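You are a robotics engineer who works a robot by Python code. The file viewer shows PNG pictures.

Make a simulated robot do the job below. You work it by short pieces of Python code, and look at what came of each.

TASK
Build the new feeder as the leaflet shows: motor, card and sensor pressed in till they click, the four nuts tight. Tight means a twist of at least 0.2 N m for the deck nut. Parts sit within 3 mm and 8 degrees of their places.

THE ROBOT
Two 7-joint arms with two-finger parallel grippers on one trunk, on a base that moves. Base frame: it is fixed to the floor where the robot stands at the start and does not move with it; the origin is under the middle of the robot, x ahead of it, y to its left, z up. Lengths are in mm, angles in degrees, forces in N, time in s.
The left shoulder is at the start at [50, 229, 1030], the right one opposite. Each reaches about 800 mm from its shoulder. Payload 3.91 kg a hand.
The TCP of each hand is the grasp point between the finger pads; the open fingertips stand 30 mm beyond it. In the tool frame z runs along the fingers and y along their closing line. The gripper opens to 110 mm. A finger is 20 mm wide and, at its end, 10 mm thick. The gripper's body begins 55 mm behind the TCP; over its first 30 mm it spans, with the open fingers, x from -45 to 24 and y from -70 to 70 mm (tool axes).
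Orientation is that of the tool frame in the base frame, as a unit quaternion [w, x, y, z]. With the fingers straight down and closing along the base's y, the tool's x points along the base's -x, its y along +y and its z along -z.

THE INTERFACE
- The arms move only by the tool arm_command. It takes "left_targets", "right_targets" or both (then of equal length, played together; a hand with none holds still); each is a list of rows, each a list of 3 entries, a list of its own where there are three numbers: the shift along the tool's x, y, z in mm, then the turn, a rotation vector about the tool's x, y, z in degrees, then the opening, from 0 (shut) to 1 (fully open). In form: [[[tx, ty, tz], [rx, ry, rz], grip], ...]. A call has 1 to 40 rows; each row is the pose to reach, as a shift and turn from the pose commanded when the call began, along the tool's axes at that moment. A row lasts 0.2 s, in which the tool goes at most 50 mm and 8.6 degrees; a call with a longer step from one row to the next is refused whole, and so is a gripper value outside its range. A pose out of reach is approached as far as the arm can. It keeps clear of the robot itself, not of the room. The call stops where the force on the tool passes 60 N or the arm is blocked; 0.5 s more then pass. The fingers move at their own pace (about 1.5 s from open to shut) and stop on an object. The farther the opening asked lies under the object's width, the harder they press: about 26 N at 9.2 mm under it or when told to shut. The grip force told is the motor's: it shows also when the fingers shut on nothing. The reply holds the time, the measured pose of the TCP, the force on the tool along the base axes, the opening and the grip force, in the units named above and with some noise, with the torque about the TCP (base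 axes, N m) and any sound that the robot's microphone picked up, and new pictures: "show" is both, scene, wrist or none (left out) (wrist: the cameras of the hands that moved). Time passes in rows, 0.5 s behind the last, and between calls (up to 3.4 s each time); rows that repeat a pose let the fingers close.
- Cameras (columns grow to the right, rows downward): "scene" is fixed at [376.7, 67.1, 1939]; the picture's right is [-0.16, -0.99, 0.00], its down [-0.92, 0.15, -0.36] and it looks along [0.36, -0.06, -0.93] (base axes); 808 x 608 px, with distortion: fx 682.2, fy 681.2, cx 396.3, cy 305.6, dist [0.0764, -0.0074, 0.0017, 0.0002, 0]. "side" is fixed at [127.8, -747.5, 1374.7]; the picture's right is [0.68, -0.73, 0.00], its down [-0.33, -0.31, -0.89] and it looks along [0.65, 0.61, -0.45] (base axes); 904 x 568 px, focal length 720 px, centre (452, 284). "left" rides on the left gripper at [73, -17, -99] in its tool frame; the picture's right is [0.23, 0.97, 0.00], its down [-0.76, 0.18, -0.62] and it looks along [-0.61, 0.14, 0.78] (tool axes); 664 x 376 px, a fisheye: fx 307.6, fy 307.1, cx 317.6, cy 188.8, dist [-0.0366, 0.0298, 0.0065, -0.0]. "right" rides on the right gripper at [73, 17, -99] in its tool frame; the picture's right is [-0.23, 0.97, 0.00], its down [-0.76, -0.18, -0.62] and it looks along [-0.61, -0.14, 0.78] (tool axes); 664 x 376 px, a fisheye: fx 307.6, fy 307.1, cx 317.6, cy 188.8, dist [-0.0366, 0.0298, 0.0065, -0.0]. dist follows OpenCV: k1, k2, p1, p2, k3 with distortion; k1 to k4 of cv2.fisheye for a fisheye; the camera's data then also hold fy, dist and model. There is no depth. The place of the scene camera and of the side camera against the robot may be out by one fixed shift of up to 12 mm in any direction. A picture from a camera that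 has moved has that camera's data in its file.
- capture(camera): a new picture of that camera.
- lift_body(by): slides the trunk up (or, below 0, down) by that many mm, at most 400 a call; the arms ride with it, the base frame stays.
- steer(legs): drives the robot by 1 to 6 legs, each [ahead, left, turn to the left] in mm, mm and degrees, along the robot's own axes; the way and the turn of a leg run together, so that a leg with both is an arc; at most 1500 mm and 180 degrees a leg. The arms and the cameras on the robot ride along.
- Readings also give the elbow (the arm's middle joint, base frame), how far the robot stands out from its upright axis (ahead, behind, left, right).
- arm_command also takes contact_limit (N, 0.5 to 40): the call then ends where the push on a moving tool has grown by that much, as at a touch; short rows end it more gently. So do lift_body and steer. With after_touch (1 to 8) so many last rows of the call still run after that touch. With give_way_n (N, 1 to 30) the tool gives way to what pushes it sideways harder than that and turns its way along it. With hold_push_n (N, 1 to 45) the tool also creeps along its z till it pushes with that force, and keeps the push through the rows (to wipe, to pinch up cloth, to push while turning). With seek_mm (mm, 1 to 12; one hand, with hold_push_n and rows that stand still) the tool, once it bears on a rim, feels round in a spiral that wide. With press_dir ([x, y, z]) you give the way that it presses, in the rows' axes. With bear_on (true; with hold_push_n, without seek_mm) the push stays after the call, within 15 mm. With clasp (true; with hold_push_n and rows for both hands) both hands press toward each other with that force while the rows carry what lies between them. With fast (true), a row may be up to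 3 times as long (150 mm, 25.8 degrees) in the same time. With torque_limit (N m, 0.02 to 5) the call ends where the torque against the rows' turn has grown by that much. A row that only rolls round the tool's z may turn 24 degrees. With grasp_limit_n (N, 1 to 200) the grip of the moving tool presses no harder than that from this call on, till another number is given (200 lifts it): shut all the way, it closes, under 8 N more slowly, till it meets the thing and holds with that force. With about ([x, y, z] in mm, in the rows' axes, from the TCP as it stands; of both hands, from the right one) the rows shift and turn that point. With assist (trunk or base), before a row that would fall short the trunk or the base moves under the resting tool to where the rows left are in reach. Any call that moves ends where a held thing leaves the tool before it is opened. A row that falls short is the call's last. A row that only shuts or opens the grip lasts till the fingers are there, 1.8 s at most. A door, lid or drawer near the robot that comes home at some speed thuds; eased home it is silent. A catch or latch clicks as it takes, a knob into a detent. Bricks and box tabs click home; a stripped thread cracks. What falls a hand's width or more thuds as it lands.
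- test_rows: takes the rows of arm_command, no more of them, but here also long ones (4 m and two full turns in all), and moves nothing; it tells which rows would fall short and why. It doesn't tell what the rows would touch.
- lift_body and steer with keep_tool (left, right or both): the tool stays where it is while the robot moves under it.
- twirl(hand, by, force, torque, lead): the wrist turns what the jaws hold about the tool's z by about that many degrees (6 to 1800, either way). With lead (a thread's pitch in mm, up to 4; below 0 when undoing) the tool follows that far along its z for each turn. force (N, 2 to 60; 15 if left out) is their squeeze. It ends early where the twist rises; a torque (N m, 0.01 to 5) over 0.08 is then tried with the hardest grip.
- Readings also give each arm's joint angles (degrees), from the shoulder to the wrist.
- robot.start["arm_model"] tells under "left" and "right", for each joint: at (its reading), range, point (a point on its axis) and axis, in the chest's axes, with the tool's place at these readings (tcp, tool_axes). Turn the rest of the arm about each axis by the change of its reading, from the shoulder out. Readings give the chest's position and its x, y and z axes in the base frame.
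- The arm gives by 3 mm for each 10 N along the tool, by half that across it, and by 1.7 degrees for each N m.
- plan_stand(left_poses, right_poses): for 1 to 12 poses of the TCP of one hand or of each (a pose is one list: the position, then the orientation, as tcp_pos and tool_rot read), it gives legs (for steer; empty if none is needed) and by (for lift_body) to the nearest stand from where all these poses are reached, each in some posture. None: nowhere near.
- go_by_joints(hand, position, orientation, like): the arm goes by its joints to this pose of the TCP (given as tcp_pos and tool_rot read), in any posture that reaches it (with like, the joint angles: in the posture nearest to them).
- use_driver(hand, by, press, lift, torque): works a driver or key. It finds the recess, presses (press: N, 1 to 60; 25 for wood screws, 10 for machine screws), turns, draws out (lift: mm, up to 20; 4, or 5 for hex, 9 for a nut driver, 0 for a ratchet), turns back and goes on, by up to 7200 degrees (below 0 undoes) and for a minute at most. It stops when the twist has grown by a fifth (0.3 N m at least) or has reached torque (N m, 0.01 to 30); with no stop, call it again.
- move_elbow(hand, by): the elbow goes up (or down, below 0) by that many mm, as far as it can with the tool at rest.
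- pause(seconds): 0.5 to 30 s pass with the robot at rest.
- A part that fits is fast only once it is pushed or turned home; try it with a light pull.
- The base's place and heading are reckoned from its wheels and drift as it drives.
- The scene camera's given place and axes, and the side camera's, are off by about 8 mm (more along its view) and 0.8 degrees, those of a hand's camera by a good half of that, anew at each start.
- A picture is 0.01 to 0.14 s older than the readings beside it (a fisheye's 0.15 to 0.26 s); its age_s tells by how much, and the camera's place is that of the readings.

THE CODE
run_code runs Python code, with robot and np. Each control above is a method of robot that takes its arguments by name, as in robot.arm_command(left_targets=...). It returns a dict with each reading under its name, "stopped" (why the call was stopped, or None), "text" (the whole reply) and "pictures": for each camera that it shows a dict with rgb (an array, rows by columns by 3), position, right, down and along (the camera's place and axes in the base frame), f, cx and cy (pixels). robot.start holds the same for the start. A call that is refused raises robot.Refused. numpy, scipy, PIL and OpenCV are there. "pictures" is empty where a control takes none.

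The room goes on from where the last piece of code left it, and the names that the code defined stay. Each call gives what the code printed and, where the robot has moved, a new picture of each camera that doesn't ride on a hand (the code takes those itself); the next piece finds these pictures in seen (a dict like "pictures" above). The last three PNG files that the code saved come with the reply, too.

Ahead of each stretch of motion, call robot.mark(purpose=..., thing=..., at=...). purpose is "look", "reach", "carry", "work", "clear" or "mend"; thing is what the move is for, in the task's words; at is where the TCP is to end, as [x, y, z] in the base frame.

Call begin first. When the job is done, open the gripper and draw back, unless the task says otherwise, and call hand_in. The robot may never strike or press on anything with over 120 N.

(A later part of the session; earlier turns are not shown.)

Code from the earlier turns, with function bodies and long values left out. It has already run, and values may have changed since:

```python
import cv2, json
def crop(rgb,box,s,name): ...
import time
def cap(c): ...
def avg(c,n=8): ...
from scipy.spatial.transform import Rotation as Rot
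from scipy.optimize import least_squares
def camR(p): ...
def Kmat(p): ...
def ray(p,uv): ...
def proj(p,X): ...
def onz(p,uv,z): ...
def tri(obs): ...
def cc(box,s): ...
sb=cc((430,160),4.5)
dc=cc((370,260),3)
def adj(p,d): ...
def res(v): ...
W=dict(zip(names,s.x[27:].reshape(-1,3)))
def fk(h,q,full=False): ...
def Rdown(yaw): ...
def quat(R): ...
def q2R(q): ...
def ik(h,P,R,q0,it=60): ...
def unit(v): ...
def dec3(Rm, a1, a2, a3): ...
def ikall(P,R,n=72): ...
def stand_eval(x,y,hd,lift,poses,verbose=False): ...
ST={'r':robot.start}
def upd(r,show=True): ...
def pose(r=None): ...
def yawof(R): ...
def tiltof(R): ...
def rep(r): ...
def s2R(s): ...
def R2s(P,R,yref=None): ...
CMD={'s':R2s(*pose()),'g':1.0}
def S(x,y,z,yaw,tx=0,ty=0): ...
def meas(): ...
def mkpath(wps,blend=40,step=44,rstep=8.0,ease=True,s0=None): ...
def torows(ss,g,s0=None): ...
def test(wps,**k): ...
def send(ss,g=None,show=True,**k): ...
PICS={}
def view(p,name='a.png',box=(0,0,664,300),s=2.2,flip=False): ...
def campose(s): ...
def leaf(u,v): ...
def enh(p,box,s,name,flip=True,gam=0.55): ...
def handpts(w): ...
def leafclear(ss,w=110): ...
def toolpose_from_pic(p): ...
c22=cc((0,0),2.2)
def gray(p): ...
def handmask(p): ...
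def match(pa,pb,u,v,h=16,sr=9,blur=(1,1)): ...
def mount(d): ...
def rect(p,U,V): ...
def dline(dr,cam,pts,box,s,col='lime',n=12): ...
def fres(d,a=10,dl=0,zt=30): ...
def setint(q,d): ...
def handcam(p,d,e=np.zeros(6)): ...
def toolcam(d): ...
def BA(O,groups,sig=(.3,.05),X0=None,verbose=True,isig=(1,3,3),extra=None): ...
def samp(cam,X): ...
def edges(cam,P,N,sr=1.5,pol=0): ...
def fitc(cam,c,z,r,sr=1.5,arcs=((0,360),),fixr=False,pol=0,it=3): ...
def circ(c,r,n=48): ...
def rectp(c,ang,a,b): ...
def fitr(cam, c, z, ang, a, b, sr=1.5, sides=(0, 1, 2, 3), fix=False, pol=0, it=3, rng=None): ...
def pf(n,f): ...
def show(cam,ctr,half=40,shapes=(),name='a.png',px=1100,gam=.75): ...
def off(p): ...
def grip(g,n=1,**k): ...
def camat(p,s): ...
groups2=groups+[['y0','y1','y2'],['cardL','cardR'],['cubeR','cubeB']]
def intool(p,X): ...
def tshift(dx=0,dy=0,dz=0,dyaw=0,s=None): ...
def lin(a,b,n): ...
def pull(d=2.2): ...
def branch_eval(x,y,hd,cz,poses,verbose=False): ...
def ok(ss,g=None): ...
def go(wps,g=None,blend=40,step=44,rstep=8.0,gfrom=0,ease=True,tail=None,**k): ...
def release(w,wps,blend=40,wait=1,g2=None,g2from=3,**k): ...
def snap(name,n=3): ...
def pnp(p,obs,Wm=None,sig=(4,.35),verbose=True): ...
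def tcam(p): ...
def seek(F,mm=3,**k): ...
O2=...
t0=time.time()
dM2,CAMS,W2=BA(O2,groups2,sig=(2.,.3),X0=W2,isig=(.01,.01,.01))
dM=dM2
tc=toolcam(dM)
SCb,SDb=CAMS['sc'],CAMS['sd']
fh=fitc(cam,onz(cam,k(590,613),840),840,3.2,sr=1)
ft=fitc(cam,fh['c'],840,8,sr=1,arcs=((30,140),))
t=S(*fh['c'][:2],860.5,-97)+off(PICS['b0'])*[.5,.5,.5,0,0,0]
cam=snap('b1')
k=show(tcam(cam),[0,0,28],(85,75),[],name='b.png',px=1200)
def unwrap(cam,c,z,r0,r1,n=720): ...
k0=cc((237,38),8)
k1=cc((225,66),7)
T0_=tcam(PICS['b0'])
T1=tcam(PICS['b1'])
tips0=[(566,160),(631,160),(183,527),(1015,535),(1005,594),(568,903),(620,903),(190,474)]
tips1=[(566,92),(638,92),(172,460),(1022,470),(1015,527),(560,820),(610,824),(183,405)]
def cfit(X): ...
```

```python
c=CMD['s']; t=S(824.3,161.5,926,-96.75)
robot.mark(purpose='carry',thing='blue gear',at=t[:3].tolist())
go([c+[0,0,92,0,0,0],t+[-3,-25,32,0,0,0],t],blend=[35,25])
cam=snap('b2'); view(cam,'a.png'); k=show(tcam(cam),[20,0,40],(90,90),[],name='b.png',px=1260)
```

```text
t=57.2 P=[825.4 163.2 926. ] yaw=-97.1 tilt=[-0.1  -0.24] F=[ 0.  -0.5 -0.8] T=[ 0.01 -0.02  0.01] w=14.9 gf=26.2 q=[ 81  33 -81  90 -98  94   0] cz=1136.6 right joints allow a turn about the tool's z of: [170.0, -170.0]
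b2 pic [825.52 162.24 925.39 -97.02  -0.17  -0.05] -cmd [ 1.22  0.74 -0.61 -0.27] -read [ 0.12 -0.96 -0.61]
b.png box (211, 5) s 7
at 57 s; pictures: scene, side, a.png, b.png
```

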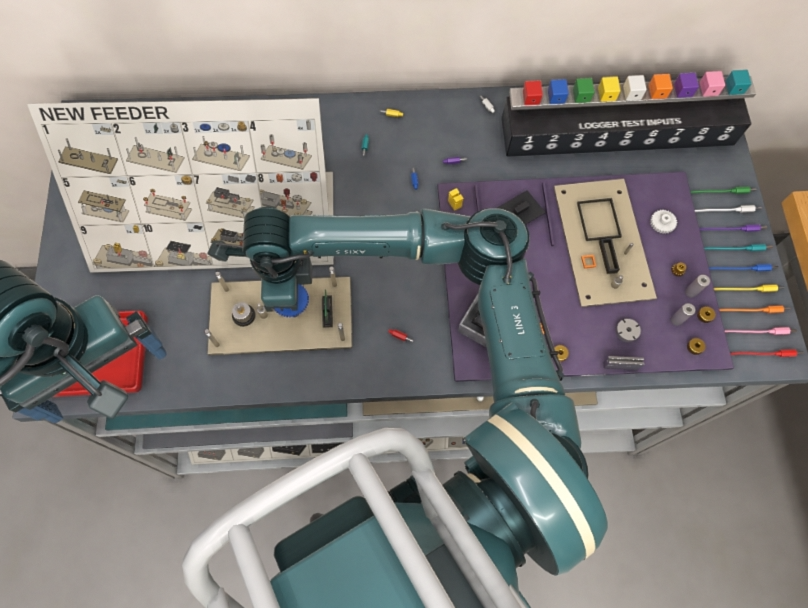

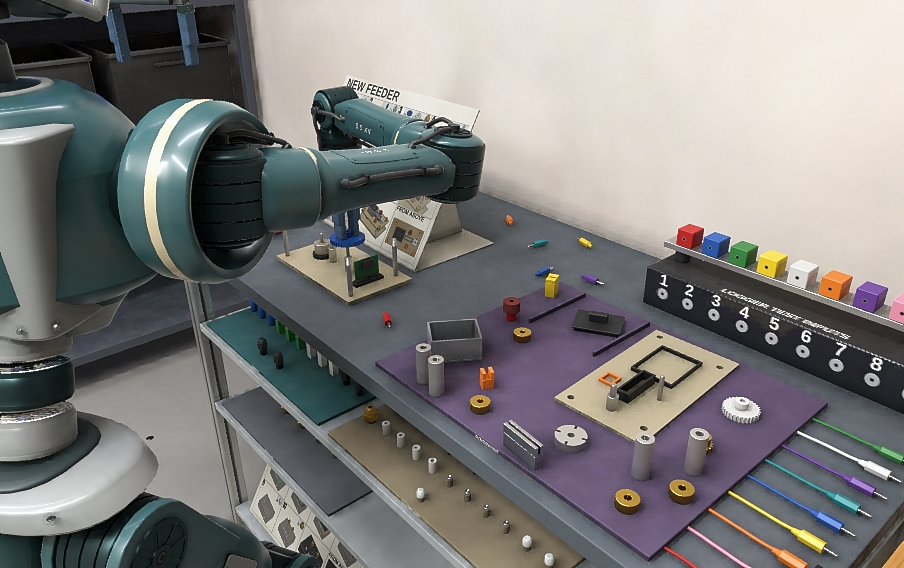

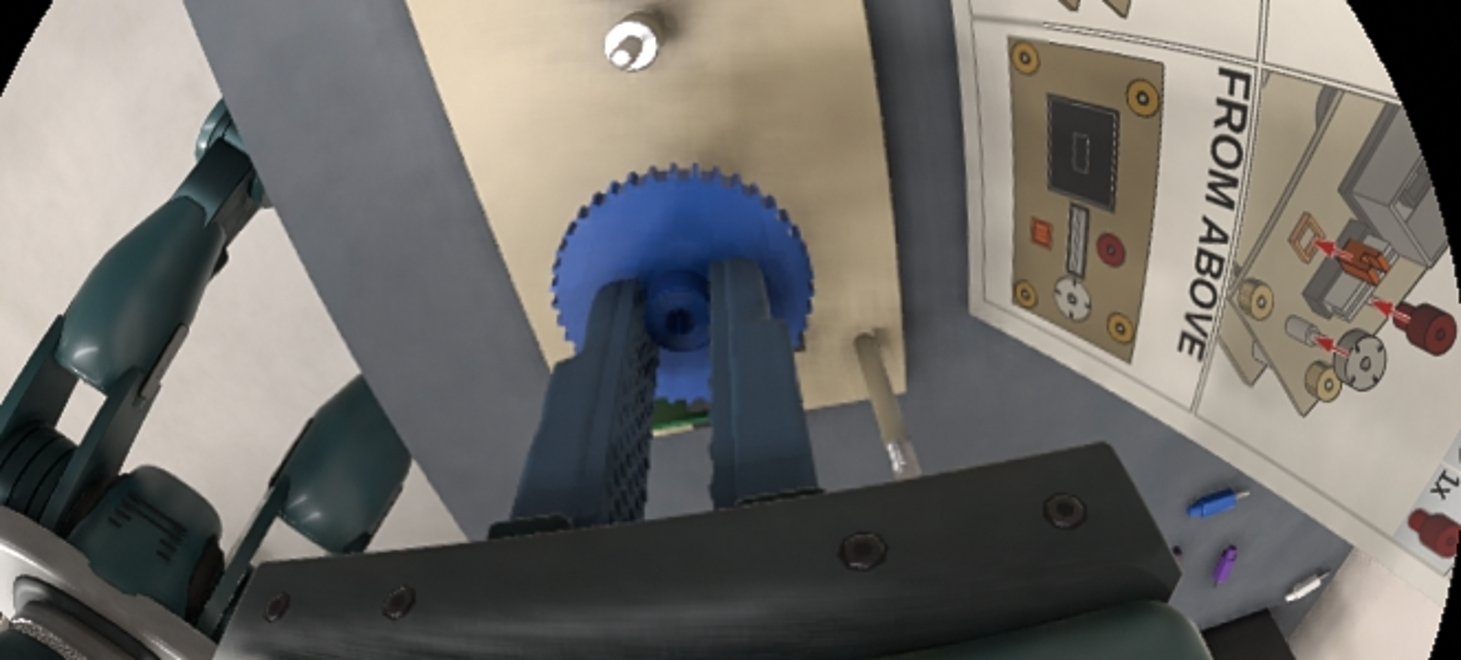

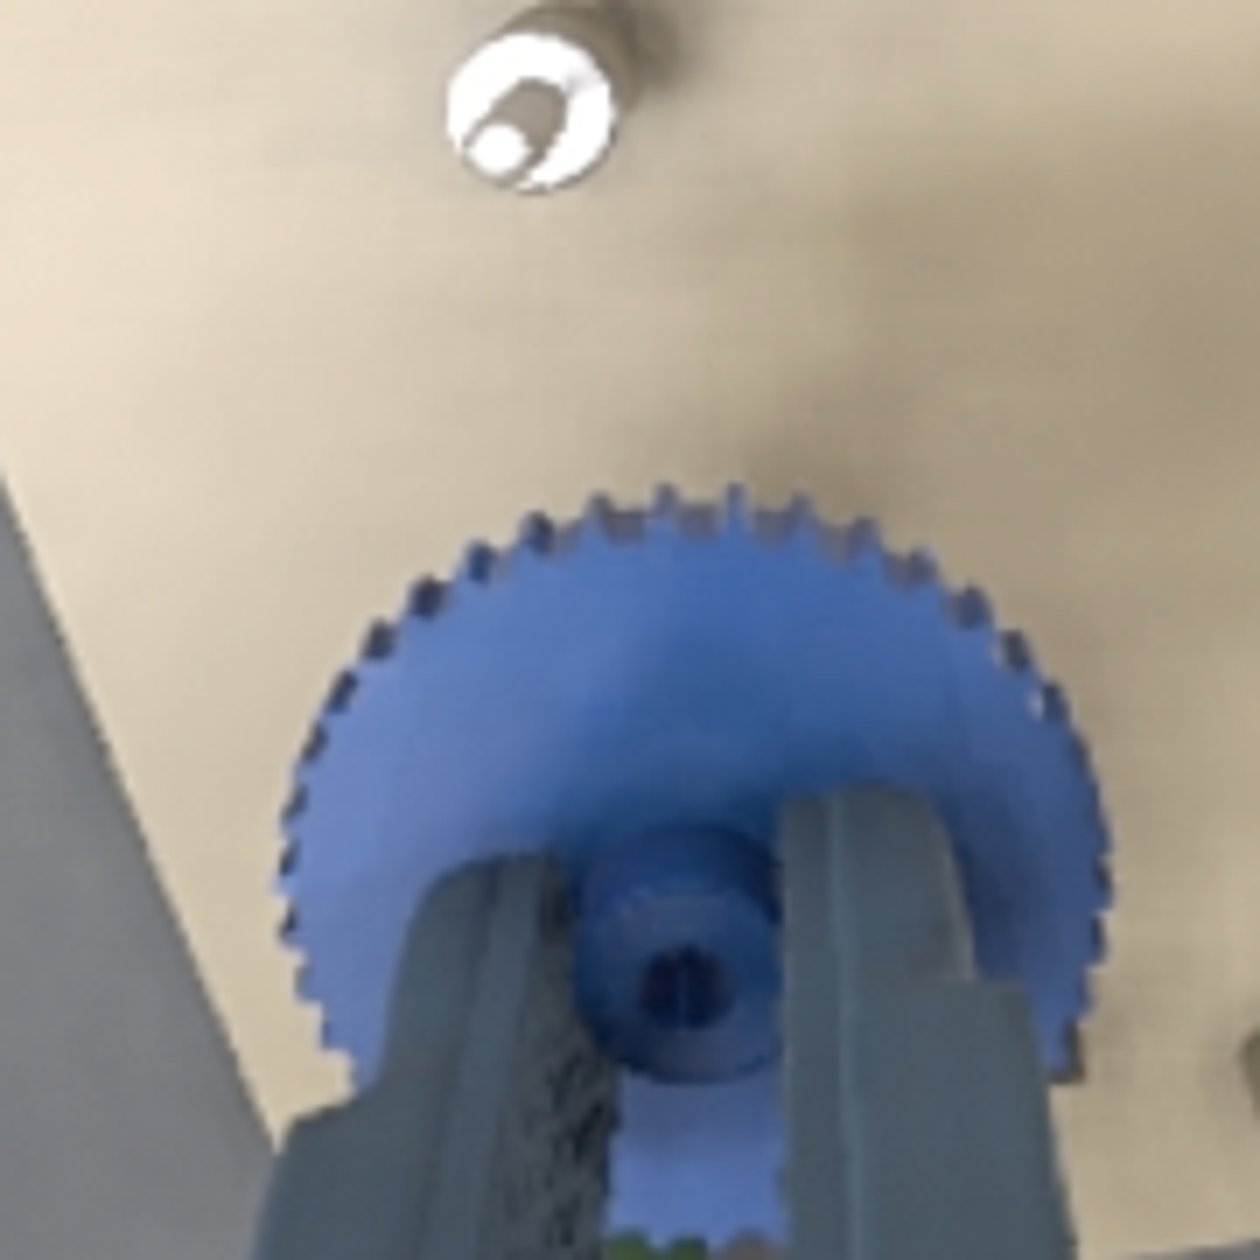

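```python
PC=(W2['baseFL']+W2['baseBR'])/2; PANG=np.degrees(np.arctan2(*(W2['baseFL']-W2['baseFR'])[1::-1])); print(PC,PANG)
def toplate(X): return Rot.from_euler('z',-PANG,degrees=True).apply(np.array(X)-PC)
def fromplate(u,v,h=0): return PC+Rot.from_euler('z',PANG,degrees=True).apply([u,v,h])
for kk in ('baseFL','baseFR','baseBR','postFL','postBL','postFR','postBR','ax1','ax2'): print(kk,toplate(W2[kk]))
def edgepts(c,ang,a,b,step=3):
    P=[];N=[]
    for kx in range(4):
        an=np.radians(ang+90*kx); n=np.array([np.cos(an),np.sin(an),0]); tt=np.array([-n[1],n[0],0]); h,l=(a,b) if kx%2==0 else (b,a)
        for u in np.arange(-l/2+3,l/2-2,step): P.append(np.array(c)+h/2*n+u*tt); N.append(n)
    return np.array(P),np.array(N)
def handmask(p,extra=0):
    m=np.zeros((376,664),np.uint8); w=p['w']/2
    cv2.fillPoly(m,[np.array([(0,376),(90,290),(112,250),(505,196),(545,255),(664,376)],np.int32)],1)
    for sy in (1,-1):
        X=np.array([(x,sy*y,z) for x in(-11,11) for y,z in((w-1,31),(w+12,31),(w+19,5),(w+22,-60),(w-1,-60))]); cv2.fillConvexPoly(m,cv2.convexHull(proj(tc,X).astype(np.int32)),1)
    yy,xx=np.mgrid[:376,:664]; m[np.hypot(xx-317.6,yy-188.8)>335]=1; m[:2]=1
    return m
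def locate(p,obs={},rect=None,e0=None,sr=(4,1.5,1),sig=(4,.25),showit=True,Wm=None):
    Wm=Wm or W2; rect=rect or (PC,PANG,240,130); P,N=edgepts(*rect); e=np.zeros(6) if e0 is None else e0.copy(); m=handmask(p)
    X=np.array([Wm[kx] for kx in obs]).reshape(-1,3); uv=np.array(list(obs.values())).reshape(-1,2)
    for s_ in sr:
        cam=handcam(p,dM,e); u=proj(cam,P).round().astype(int); v=(u[:,0]>=0)&(u[:,0]<664)&(u[:,1]>=0)&(u[:,1]<376); v[v]=m[u[v,1],u[v,0]]==0
        E,okk,b=edges(cam,P[v],N[v],s_,pol=-1); Pv,Nv=P[v][okk],N[v][okk]; Eu=proj(cam,E[okk]); rc=ray(cam,Eu)@camR(cam)
        def f(e):
            c=handcam(p,dM,e); d=rc@camR(c).T; Y=c['position']+d*((rect[0][2]-c['position'][2])/d[:,2])[:,None]
            r=[((Y-Pv)*Nv).sum(1)/.3,e[:3]/sig[0],e[3:5]/sig[1],e[5:]/1.]
            if len(X): r.append(((proj(c,X)-uv)/.3).ravel())
            return np.concatenate(r)
        s=least_squares(f,e,loss='cauchy',f_scale=1.5); e=s.x
    print('e',e,'+-',np.sqrt(np.diag(np.linalg.inv(s.jac.T@s.jac))),'edges',len(Pv),'mad',round(np.median(np.abs(s.fun[:len(Pv)]))*.3,2),'pts',np.round(s.fun[len(Pv)+6:]*.3,1))
    cam=handcam(p,dM,e); P_,R_=toolpose_from_pic(p); P_=P_+e[:3]; R_=Rot.from_rotvec(np.radians(e[3:])).as_matrix()@R_
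    cam['P']=P_; cam['R']=R_; cam['e']=e; cam['Ee']=E[okk]; print('tool in map',R2s(P_,R_,CMD['s'][3]))
    return cam
def int_(cam,X): return (np.array(X)-cam['P'])@cam['R']
p=PICS['b2']
cw=locate(p,{'ax1':k(499,149),'baseBR':c22(906,392)})
print('ax1',int_(cw,W2['ax1']),'ax2',int_(cw,W2['ax2']))
for z in (852,854,856): f=fitc(cw,onz(cw,k(531,112),z),z,6.5,sr=1); pf('shoulder',f); print(int_(cw,f['c']))
T=tcam(p); f=fitc(T,onz(T,k(686,986),21.5),21.5,3.1,sr=.8); pf('hole',f)
```

```text
[827.3  185.69 824.56] 83.27691493340598
baseFL [119.72  64.89   0.01]
baseFR [-120.07   64.89   -0.03]
baseBR [-119.72  -64.89   -0.01]
postFL [105.19  50.53  69.4 ]
postBL [ 93.66 -49.81  69.12]
postFR [-105.04   49.95   69.37]
postBR [-92.76 -50.26  69.33]
ax1 [28.88  0.35 48.31]
ax2 [-23.6    0.34  48.26]
e [-0.25 -2.68 -0.85 -0.1  -0.1  -0.1 ] +- [0.21 0.2  0.12 0.08 0.11 0.05] edges 100 mad 0.08 pts [-0.1 -0.1 -0.2 -0.2]
tool in map [825.27 159.56 924.54 -97.12  -0.27  -0.14]
ax1 [55.29 -1.94 51.42] ax2 [ 2.81 -1.56 51.7 ]
shoulder [830.46 214.41 852.  ] r=6.46 mad=0.08 n=69.00
[55.39 -1.87 72.29]
shoulder [830.74 214.59 854.  ] r=6.39 mad=0.08 n=69.00
[55.59 -1.61 70.29]
shoulder [831.03 214.77 856.  ] r=6.31 mad=0.07 n=69.00
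[55.79 -1.34 68.29]
hole [ 1.29 -0.23 21.5 ] r=3.12 mad=0.12 n=66.00
at 57 s; pictures: none, as the robot has not moved
```

```python
def zest(): return pose()[0][2]
def insert(dx,dy,free,depth,dyaw=0,lim=4,over=3):
    z0=CMD['s'][2]; y=CMD['s'][3]+dyaw
    a=tshift(dx,dy,-max(0,free-4),dyaw); b=tshift(dx,dy,-(depth+over),dyaw)
    n1=max(2,int(np.ceil(max(0,free-4)/5))); n2=int(np.ceil((a[2]-b[2])/3.5))
    r=send(lin(CMD['s'],a,n1)+lin(a,b,n2),contact_limit=lim); CMD['s'][3:]=[y,0,0]
    print('sank',round(z0-zest(),1),'of',depth); return z0-zest()
robot.mark(purpose='carry',thing='blue gear',at=[823,163,895])
d=insert(1.5,-1.35,10.5,31)
cam=snap('b3'); view(cam,'a.png')
```

```text
t=59.9 P=[822.6 162.9 895.5] yaw=-97.0 tilt=[-0.1  -0.24] F=[ 1.1 -0.3  0.2] T=[ 0.02 -0.04  0.  ] w=14.9 gf=26.2 q=[  78   32  -83   90 -100   91    0] cz=1136.5 right joints allow a turn about the tool's z of: [170.0, -170.0] stopped in row 10 (right hand): the force on the tool changed by as much as was asked; the commanded pose now lies on the row's line, as far along as the tool got
STOPPED stopped in row 10 (right hand): the force on the tool changed by as much as was asked; the commanded pose now lies on the row's line, as far along as the tool got
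sank 30.5 of 31
b3 pic [823.37 162.   894.73 -96.96  -0.12  -0.03] -cmd [ 0.77 -0.9  -0.77 -0.21] -read [ 0.77 -0.9  -0.77]
at 60 s; pictures: scene, side, a.png
```

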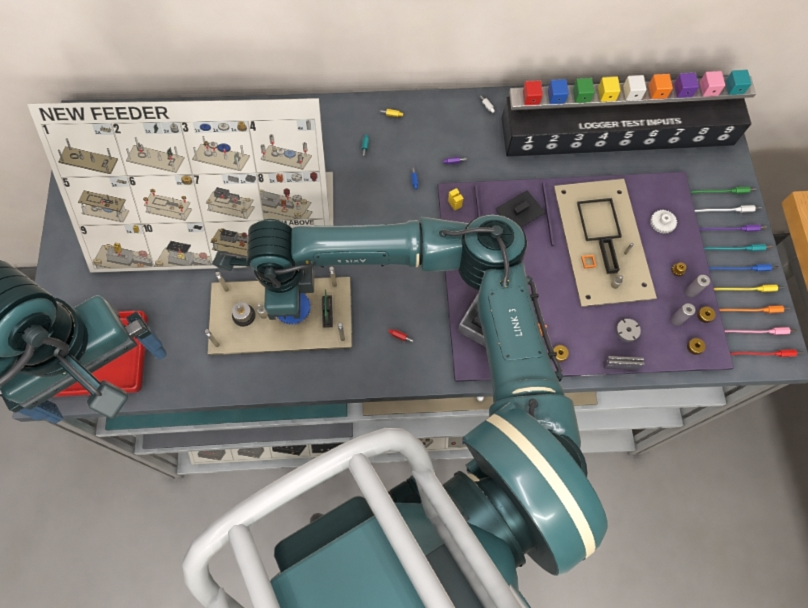

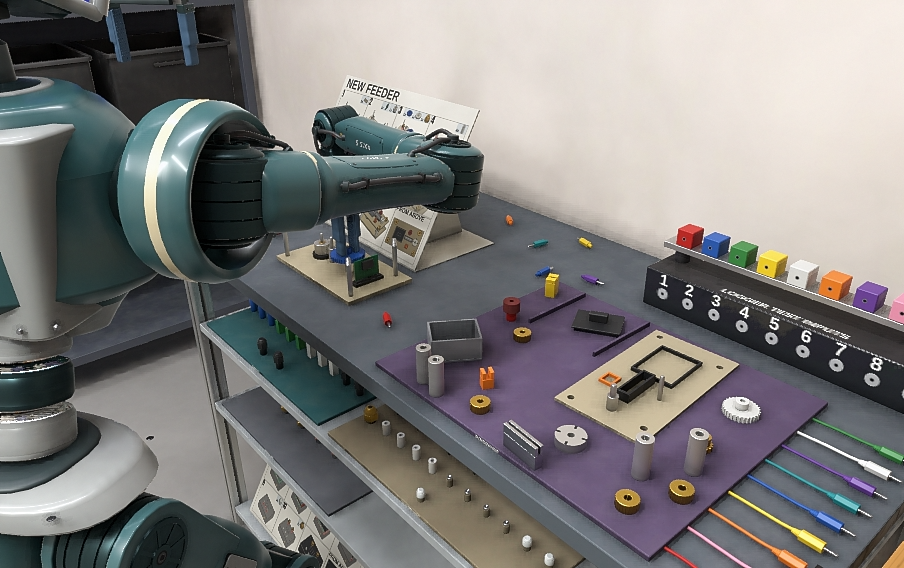

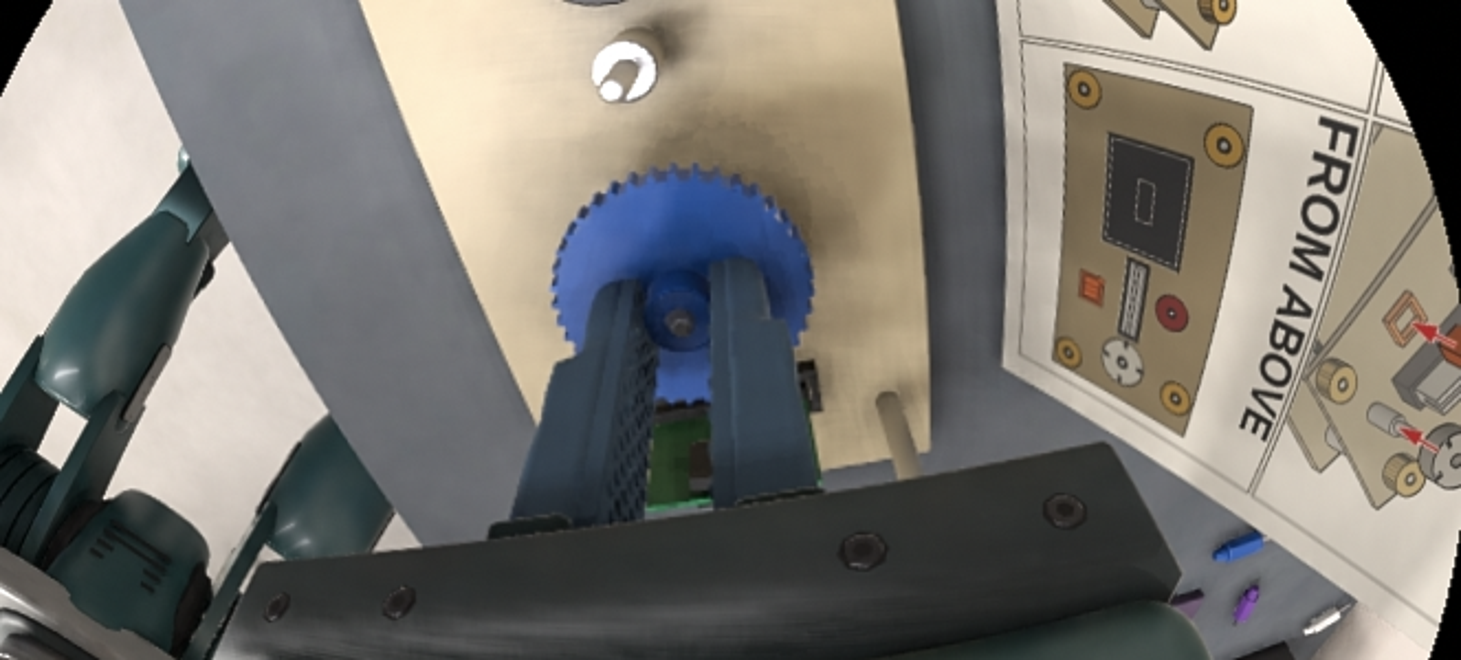

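```python
c=CMD['s']; t=S(892,-512,897,-97)
robot.mark(purpose='clear',thing='blue gear',at=(c[:3]+[0,0,50]).tolist())
robot.mark(purpose='reach',thing='white gear',at=t[:3].tolist())
release(28,[c+[0,0,52,0,0,0],S(880,-150,945,-97),t+[0,0,25,0,0,0],t],blend=[22,150,25])
cam=snap('w0'); view(cam,'a.png'); k=show(cam,[892,-512,838],(60,55),[],name='b.png',px=1100)
```

```text
t=64.6 P=[ 891.6 -510.6  898.4] yaw=-97.0 tilt=[-0.1  -0.24] F=[-0.2  0.5  0.1] T=[0.01 0.   0.  ] w=28.6 gf=0.1 q=[  65   87  -75   39  -83   82 -106] cz=1136.6 right joints allow a turn about the tool's z of: [270.0, -60.0]
w0 pic [ 889.99 -511.66  899.43  -96.96   -0.04   -0.04] -cmd [-2.01  0.34  2.43  0.04] -read [-1.61 -1.06  1.03]
b.png box (255, 57) s 9
at 65 s; pictures: scene, side, a.png, b.png
```

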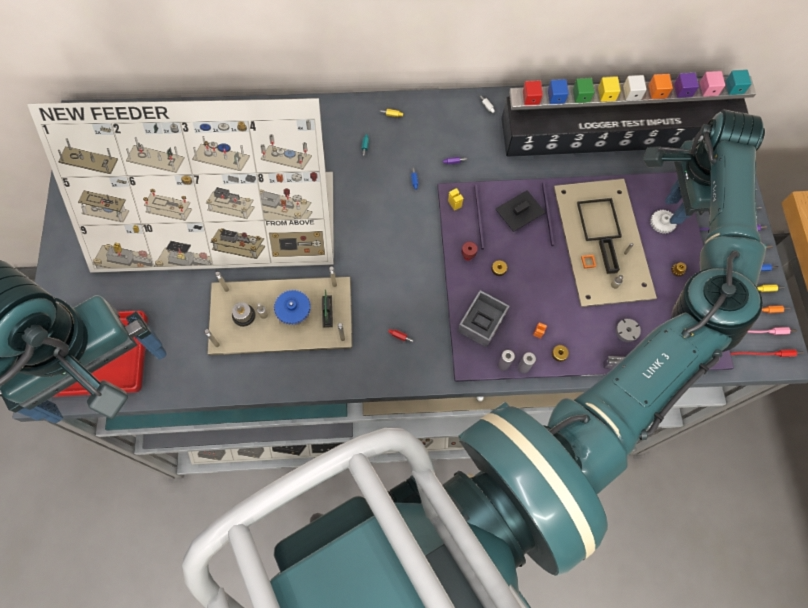

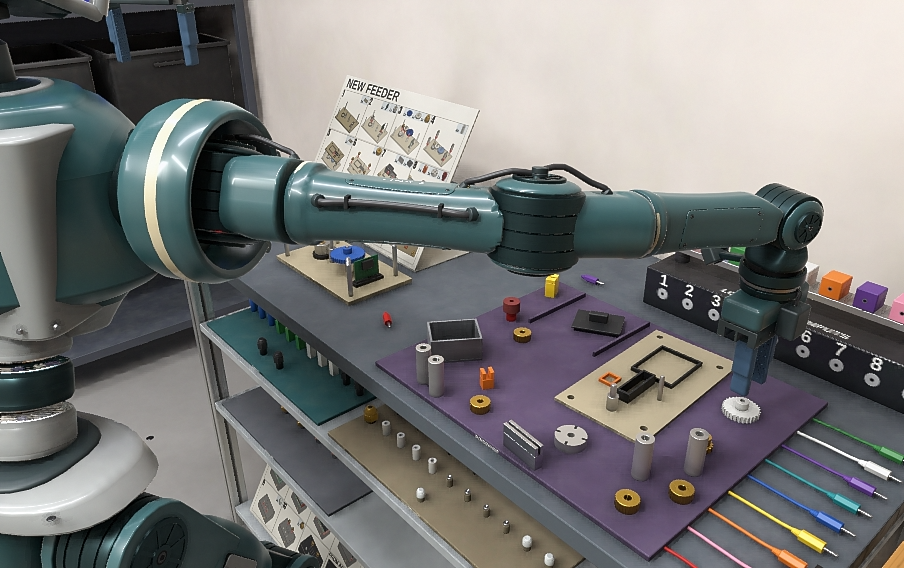

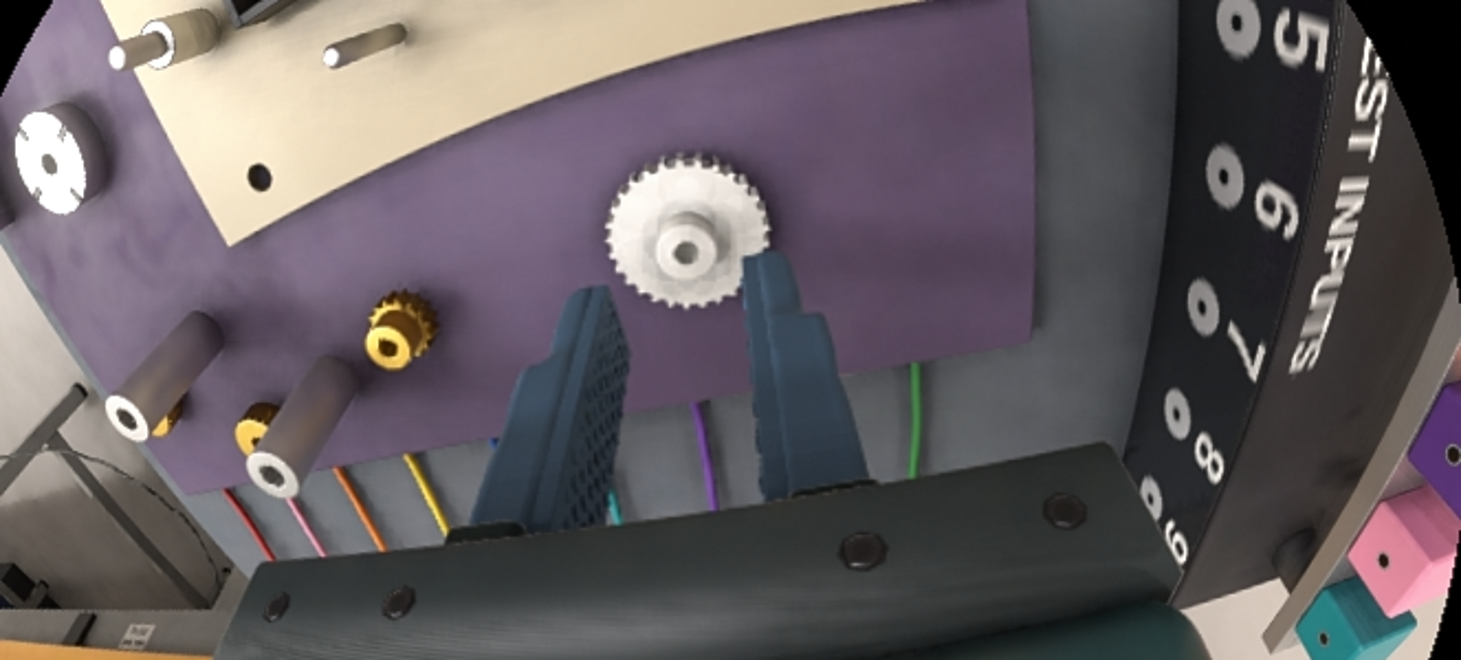

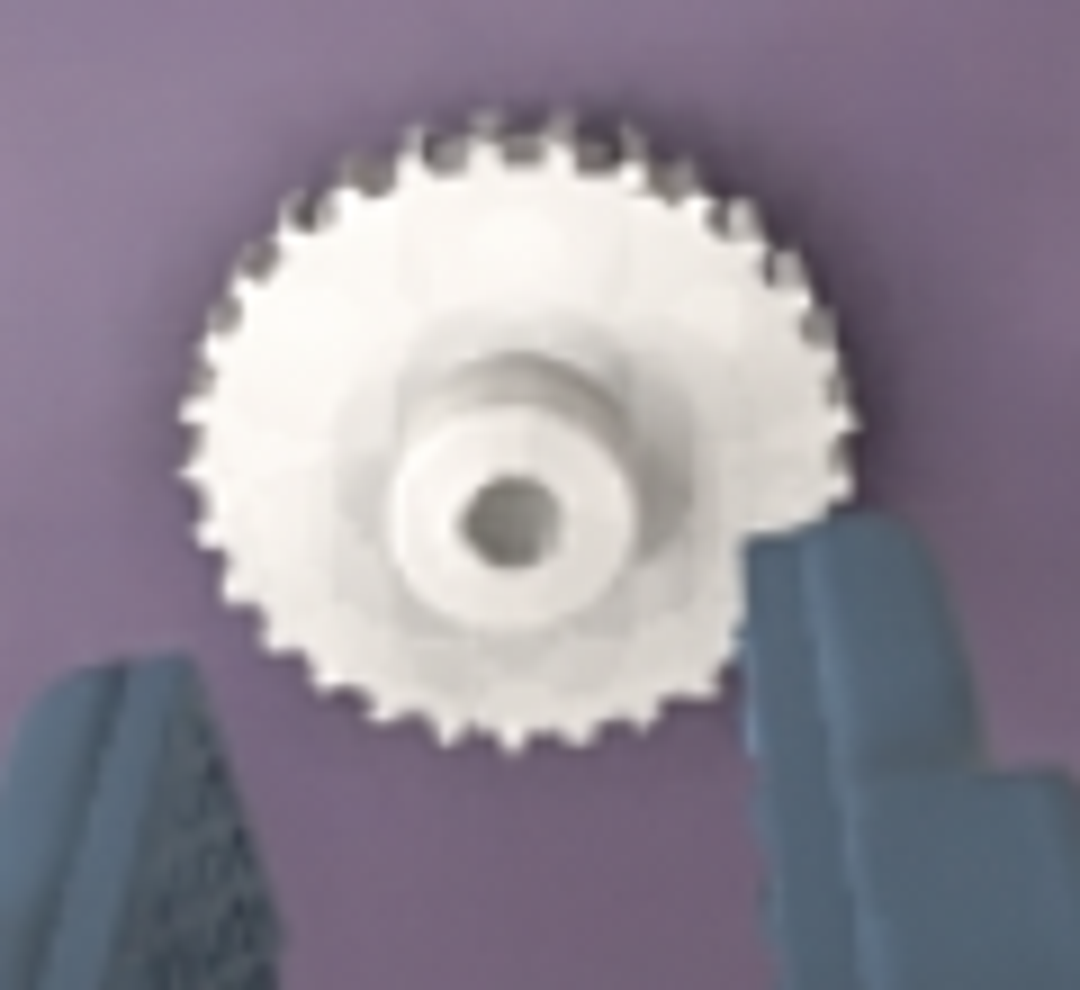

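```python
p=PICS['w0']
ob={'wheel':c22(49,163),'deckh3':c22(259,177),'pin2':c22(118,57),'pin':c22(332,57),'sp3':c22(126,418),'sp4':c22(271,475),'matBR':c22(1032,338),'matFR':c22(188,493)}
e=pnp(p,ob); cw=handcam(p,dM,e)
print('white ray at 840.6/843.5',onz(cw,k(512,521),840.6),onz(cw,k(512,521),843.5),W2['white'])
print('pinion',tri([(cw,c22(388,347)),(SCb,sb(1131,481))]),'white',tri([(cw,k(512,521)),(SCb,sb(1063,261)),(SDb,dc(1117,421))]))
T=tcam(p)
for z in (53,55,57,59):
    fh=fitc(T,onz(T,k(512,521),z),z,3.1,sr=.8); ft=fitc(T,fh['c'],z,7.9,sr=.7,arcs=((40,140),(-140,-60))); print(z,fh['c'],round(fh['r'],2),round(ft['r'],2),cfit(onz(T,[k(*u) for u in [(487,143),(562,143),(180,412),(182,472),(858,425),(852,492),(512,755),(447,746),(580,746)]],z+10)))
```

```text
pnp e [ 0.58 -3.2  -0.25  0.42 -0.02 -0.33] +- [0.35 0.36 0.56 0.16 0.13 0.1 ] res px [0.6 0.2 0.5 1.3 0.2 0.2 2.  0.4]
white ray at 840.6/843.5 [ 890.59 -514.23  840.6 ] [ 891.13 -513.    843.5 ] [ 890.72 -513.4   840.61]
pinion (array([ 793.93, -509.28,  840.09]), [np.float64(0.1388488165856016), np.float64(0.1388488165856169)]) white (array([ 890.55, -513.62,  840.85]), [np.float64(0.4771442424976682), np.float64(0.5148226920224214), np.float64(0.16371988450294903)])
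53 [ 2.65  0.7  53.  ] 3.07 7.63 [ 2.4   0.67 22.1 ]
55 [ 1.74  0.44 55.  ] 3.11 7.73 [ 1.54  0.42 22.37]
57 [ 0.84  0.17 57.  ] 3.15 7.83 [ 0.69  0.17 22.63]
59 [-0.07 -0.09 59.  ] 3.19 7.93 [-0.17 -0.08 22.9 ]
at 65 s; pictures: none, as the robot has not moved
```

```python
cw3=locate(PICS['b3'],{'ax1':c22(611,90),'baseBR':c22(930,449)})
print('ax2',int_(cw3,W2['ax2']),'seen',onz(tc,c22(680,324),int_(cw3,W2['ax2'])[2]))
cw5=locate(PICS['m5']); print('ring',int_(cw5,fromplate(62.4,0,0)))
cw5=locate(PICS['c5'],{}); print('plate z in tool',int_(cw5,fromplate(-80,0,0)))
_=show(tcam(PICS['b3']),[0,0,22],(30,30),[],px=800)
```

```text
e [ 0.62 -0.62 -2.3  -0.01 -0.21 -0.15] +- [0.14 0.13 0.1  0.07 0.1  0.04] edges 97 mad 0.06 pts [-0.  -0.  -0.2  0.5]
tool in map [824.   161.38 892.43 -97.11  -0.12  -0.24]
ax2 [ 0.97  0.   19.61] seen [ 1.81  0.03 19.61]
e [ 0.67 -1.3  -1.96  0.01 -0.09 -0.2 ] +- [0.31 0.11 0.13 0.15 0.26 0.06] edges 100 mad 0.08 pts []
tool in map [834.73 247.58 865.35 -97.05  -0.27  -0.16]
ring [ 0.24 -0.27 40.79]
e [-0.81  0.25 -2.69 -0.11 -0.03  0.03] +- [0.12 0.17 0.19 0.07 0.08 0.04] edges 122 mad 0.11 pts []
tool in map [820.36 106.16 873.57  -6.77   0.06   0.03]
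plate z in tool [ 2.38 -0.25 49.01]
a.png box (280, 118) s 13
at 65 s; pictures: a.png
```

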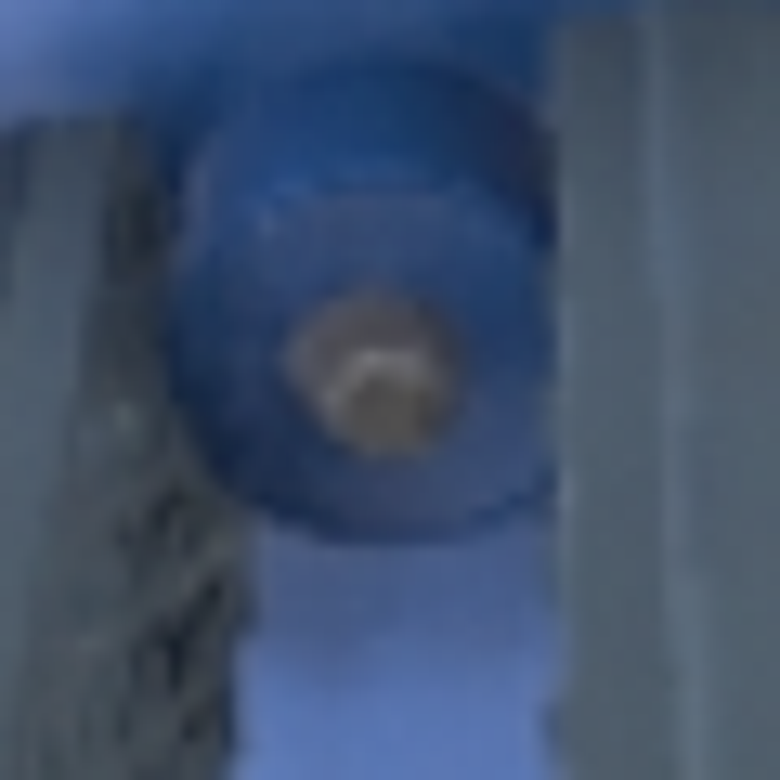

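```python
def down_grip(dx,dy,dz,dyaw=0,w=None,step=16,gr=0,**kw):
    t=tshift(dx,dy,-dz,dyaw); robot.mark(purpose='reach',thing=THING,at=t[:3].tolist())
    return go([t+[0,0,dz*.55,0,0,0],t],step=step,blend=8,tail=gr,g=None if w is None else w/110,**kw)
THING='white gear'
down_grip(1.2,.3,32.5)
cam=snap('w1'); k=show(tcam(cam),[0,0,28],(70,60),[],name='b.png',px=1000)
r=ST['r']
if 13<r['right_grip_width']<17:
    c=CMD['s']; t=S(830.0,215.0,926,-96.75)
    robot.mark(purpose='carry',thing=THING,at=t[:3].tolist())
    go([c+[0,0,65,0,0,0],S(870,-100,955,-97),t+[-3,-25,30,0,0,0],t],blend=[30,150,25])
    cam=snap('w2'); view(cam,'a.png'); k=show(tcam(cam),[20,0,40],(90,90),[],name='c.png',px=1260)
```

```text
t=66.3 P=[ 893.2 -510.6  866.5] yaw=-97.1 tilt=[-0.1  -0.24] F=[-0.2 -0.8  1.6] T=[-0.01  0.03  0.  ] w=14.5 gf=25.8 q=[  60   85  -77   36  -78   78 -107] cz=1136.6 right joints allow a turn about the tool's z of: [280.0, -60.0]
w1 pic [ 891.62 -510.61  866.35  -96.92   -0.11    0.02] -cmd [-0.82  0.24  1.85  0.08] -read [-1.58 -0.01 -0.15]
b.png box (240, 81) s 7
t=70.7 P=[830.6 217.1 926. ] yaw=-96.5 tilt=[-0.09 -0.08] F=[0.  0.3 0.5] T=[-0.01 -0.02  0.  ] w=14.5 gf=25.5 q=[  77   22  -75   79 -104   98   -3] cz=1138.9 right joints allow a turn about the tool's z of: [180.0, -170.0]
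w2 pic [830.57 217.03 925.78 -96.45   0.09  -0.01] -cmd [ 0.57  2.03 -0.22  0.3 ] -read [-0.03 -0.07 -0.22]
c.png box (211, 5) s 7
at 71 s; pictures: scene, side, b.png, a.png, c.png
```

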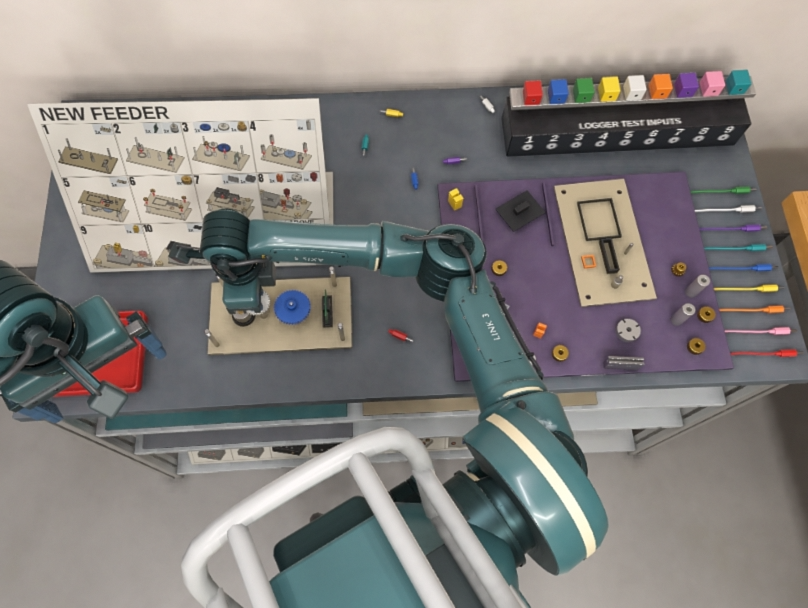

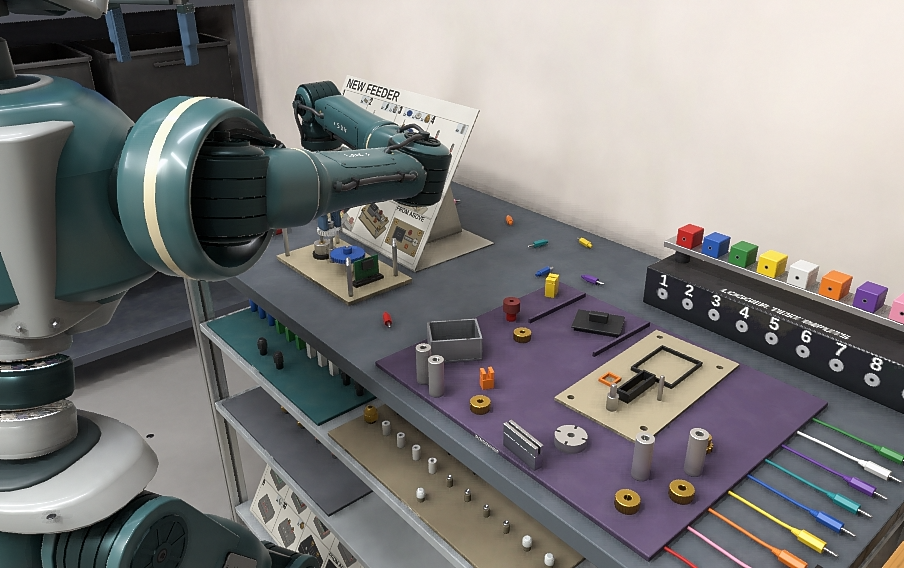

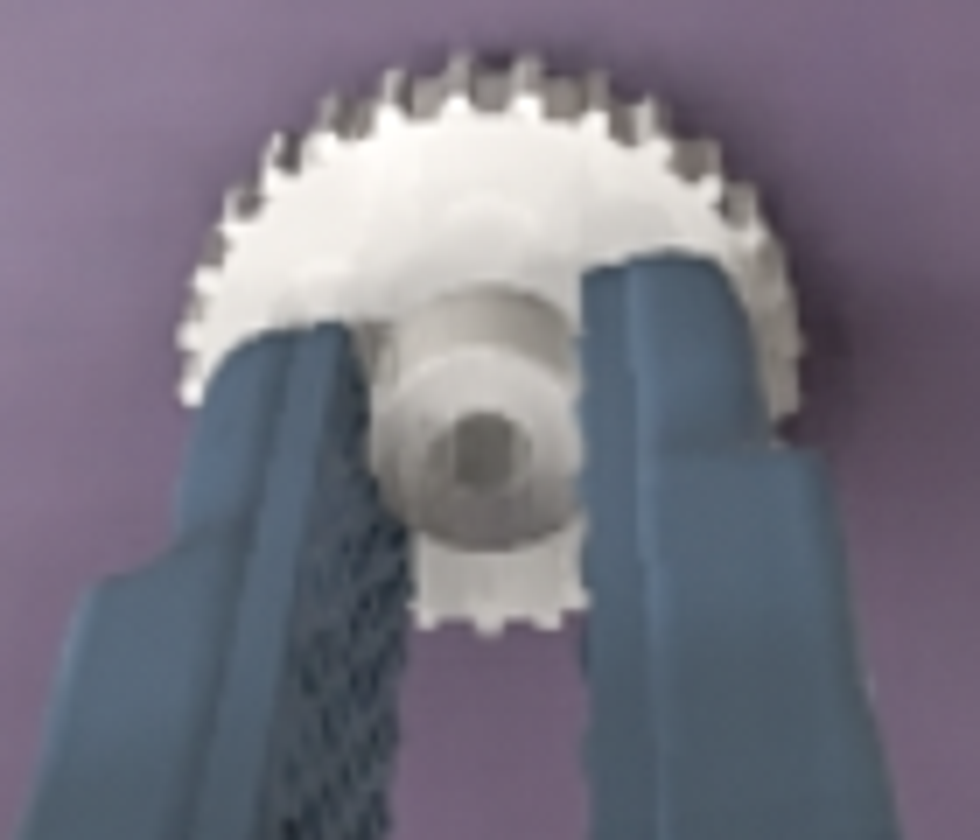

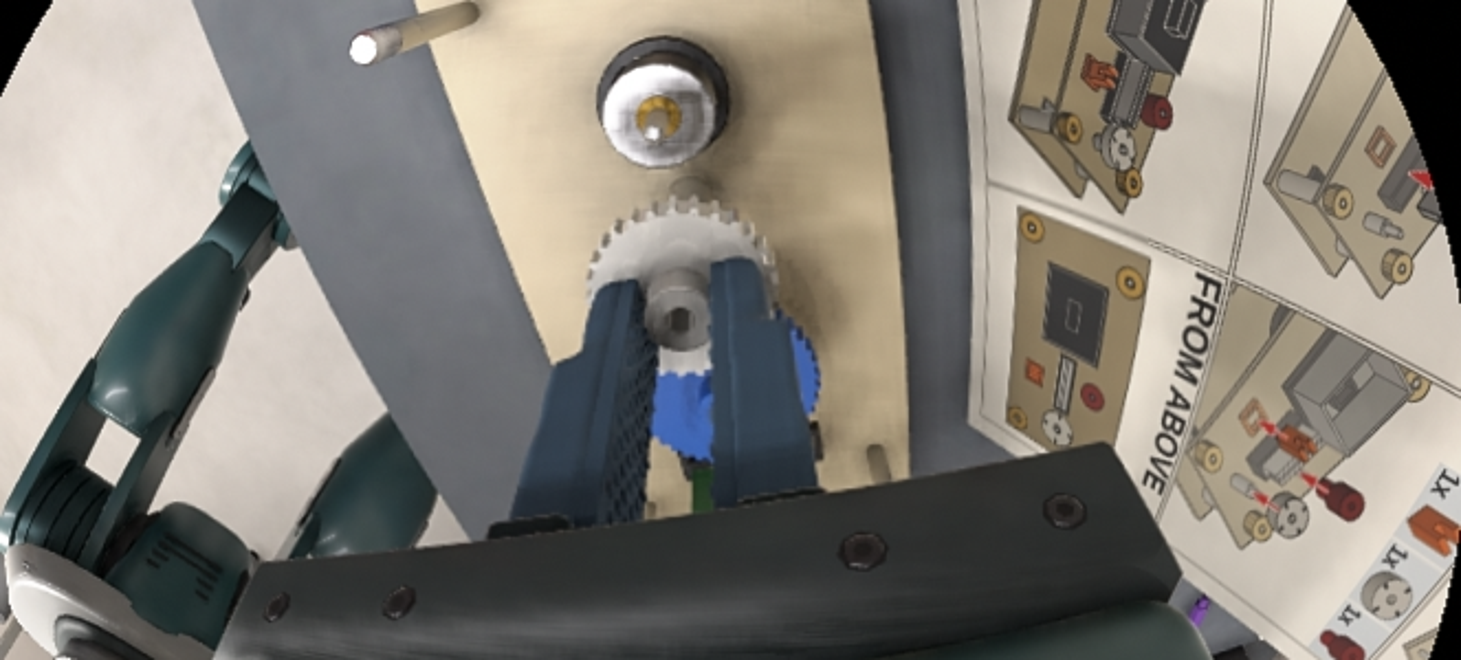

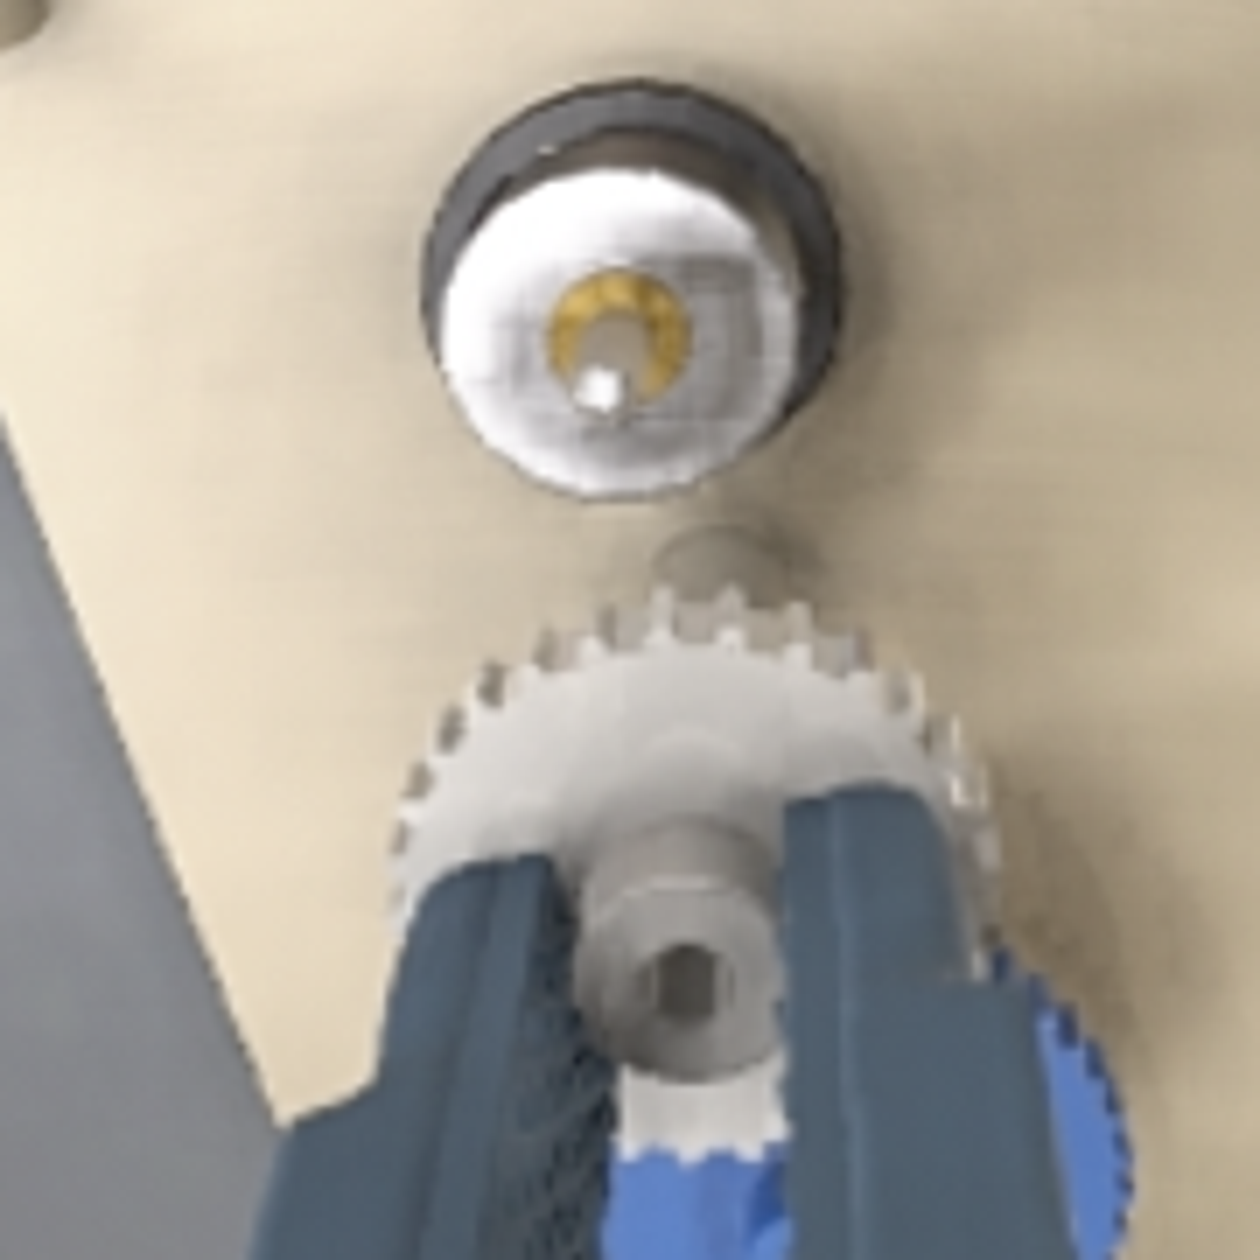

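```python
p=PICS['w2']
cw=locate(p,{'postFL':c22(364,47)})
f=fitc(cw,onz(cw,k(620,333),850.5),850.5,15,sr=1.2); pf('motor top',f); print(toplate(f['c']))
for h in (43,45,47): print(h,toplate(onz(cw,k(600,390),PC[2]+h)))
a=int_(cw,fromplate(28.88,.2,48.3)); print('ax1',a)
T=tcam(p); fh=fitc(T,onz(T,k(688,982),22),22,3.1,sr=.8); pf('hole',fh); ft=fitc(T,fh['c'],22,7.9,sr=.8,arcs=((-40,40),(140,220))); pf('hub',ft)
dx,dy=a[0]-1.25,a[1]-0.1; print(dx,dy)
if abs(dx)<4 and abs(dy)<4:
    robot.mark(purpose='carry',thing=THING,at=[830,215,895])
    d=insert(dx,dy,a[2]-40,a[2]+20.5-40.3)
    cam=snap('w3'); view(cam,'a.png'); k=show(tcam(cam),[0,0,28],(60,60),[],name='b.png',px=900)
```

```text
e [-1.15 -3.72  0.09 -0.16 -0.54 -0.22] +- [0.33 0.19 0.13 0.14 0.15 0.04] edges 100 mad 0.08 pts [-0.1  0. ]
tool in map [829.42 213.32 925.87 -96.67  -0.06  -0.55]
motor top [833.91 247.46 850.5 ] r=14.50 mad=0.10 n=71.00
[62.11  0.67 25.94]
43 [61.64  1.02 43.  ]
45 [62.13  0.77 45.  ]
47 [62.62  0.52 47.  ]
ax1 [ 1.2   0.43 53.02]
hole [ 1.42  0.02 22.  ] r=3.07 mad=0.07 n=53.00
hub [ 1.59 -0.09 22.  ] r=8.26 mad=0.07 n=29.00
-0.050412184054078546 0.326014894758052
t=72.1 P=[829.6 217.1 917.3] yaw=-96.5 tilt=[-0.09 -0.08] F=[ 0.1  0.  -0.6] T=[ 0.02 -0.01  0.03] w=14.5 gf=26.4 q=[  77   22  -75   79 -104   97   -3] cz=1138.9 right joints allow a turn about the tool's z of: [180.0, -170.0] stopped in row 4 (right hand): the force on the tool changed by as much as was asked; the commanded pose now lies on the row's line, as far along as the tool got
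STOPPED stopped in row 4 (right hand): the force on the tool changed by as much as was asked; the commanded pose now lies on the row's line, as far along as the tool got
sank 8.7 of 33.217683541799346
w3 pic [830.04 214.65 916.68 -96.56   0.01  -0.01] -cmd [ 0.44 -2.45 -0.62  0.19] -read [ 0.44 -2.45 -0.62]
b.png box (250, 81) s 7
at 72 s; pictures: scene, side, a.png, b.png
```

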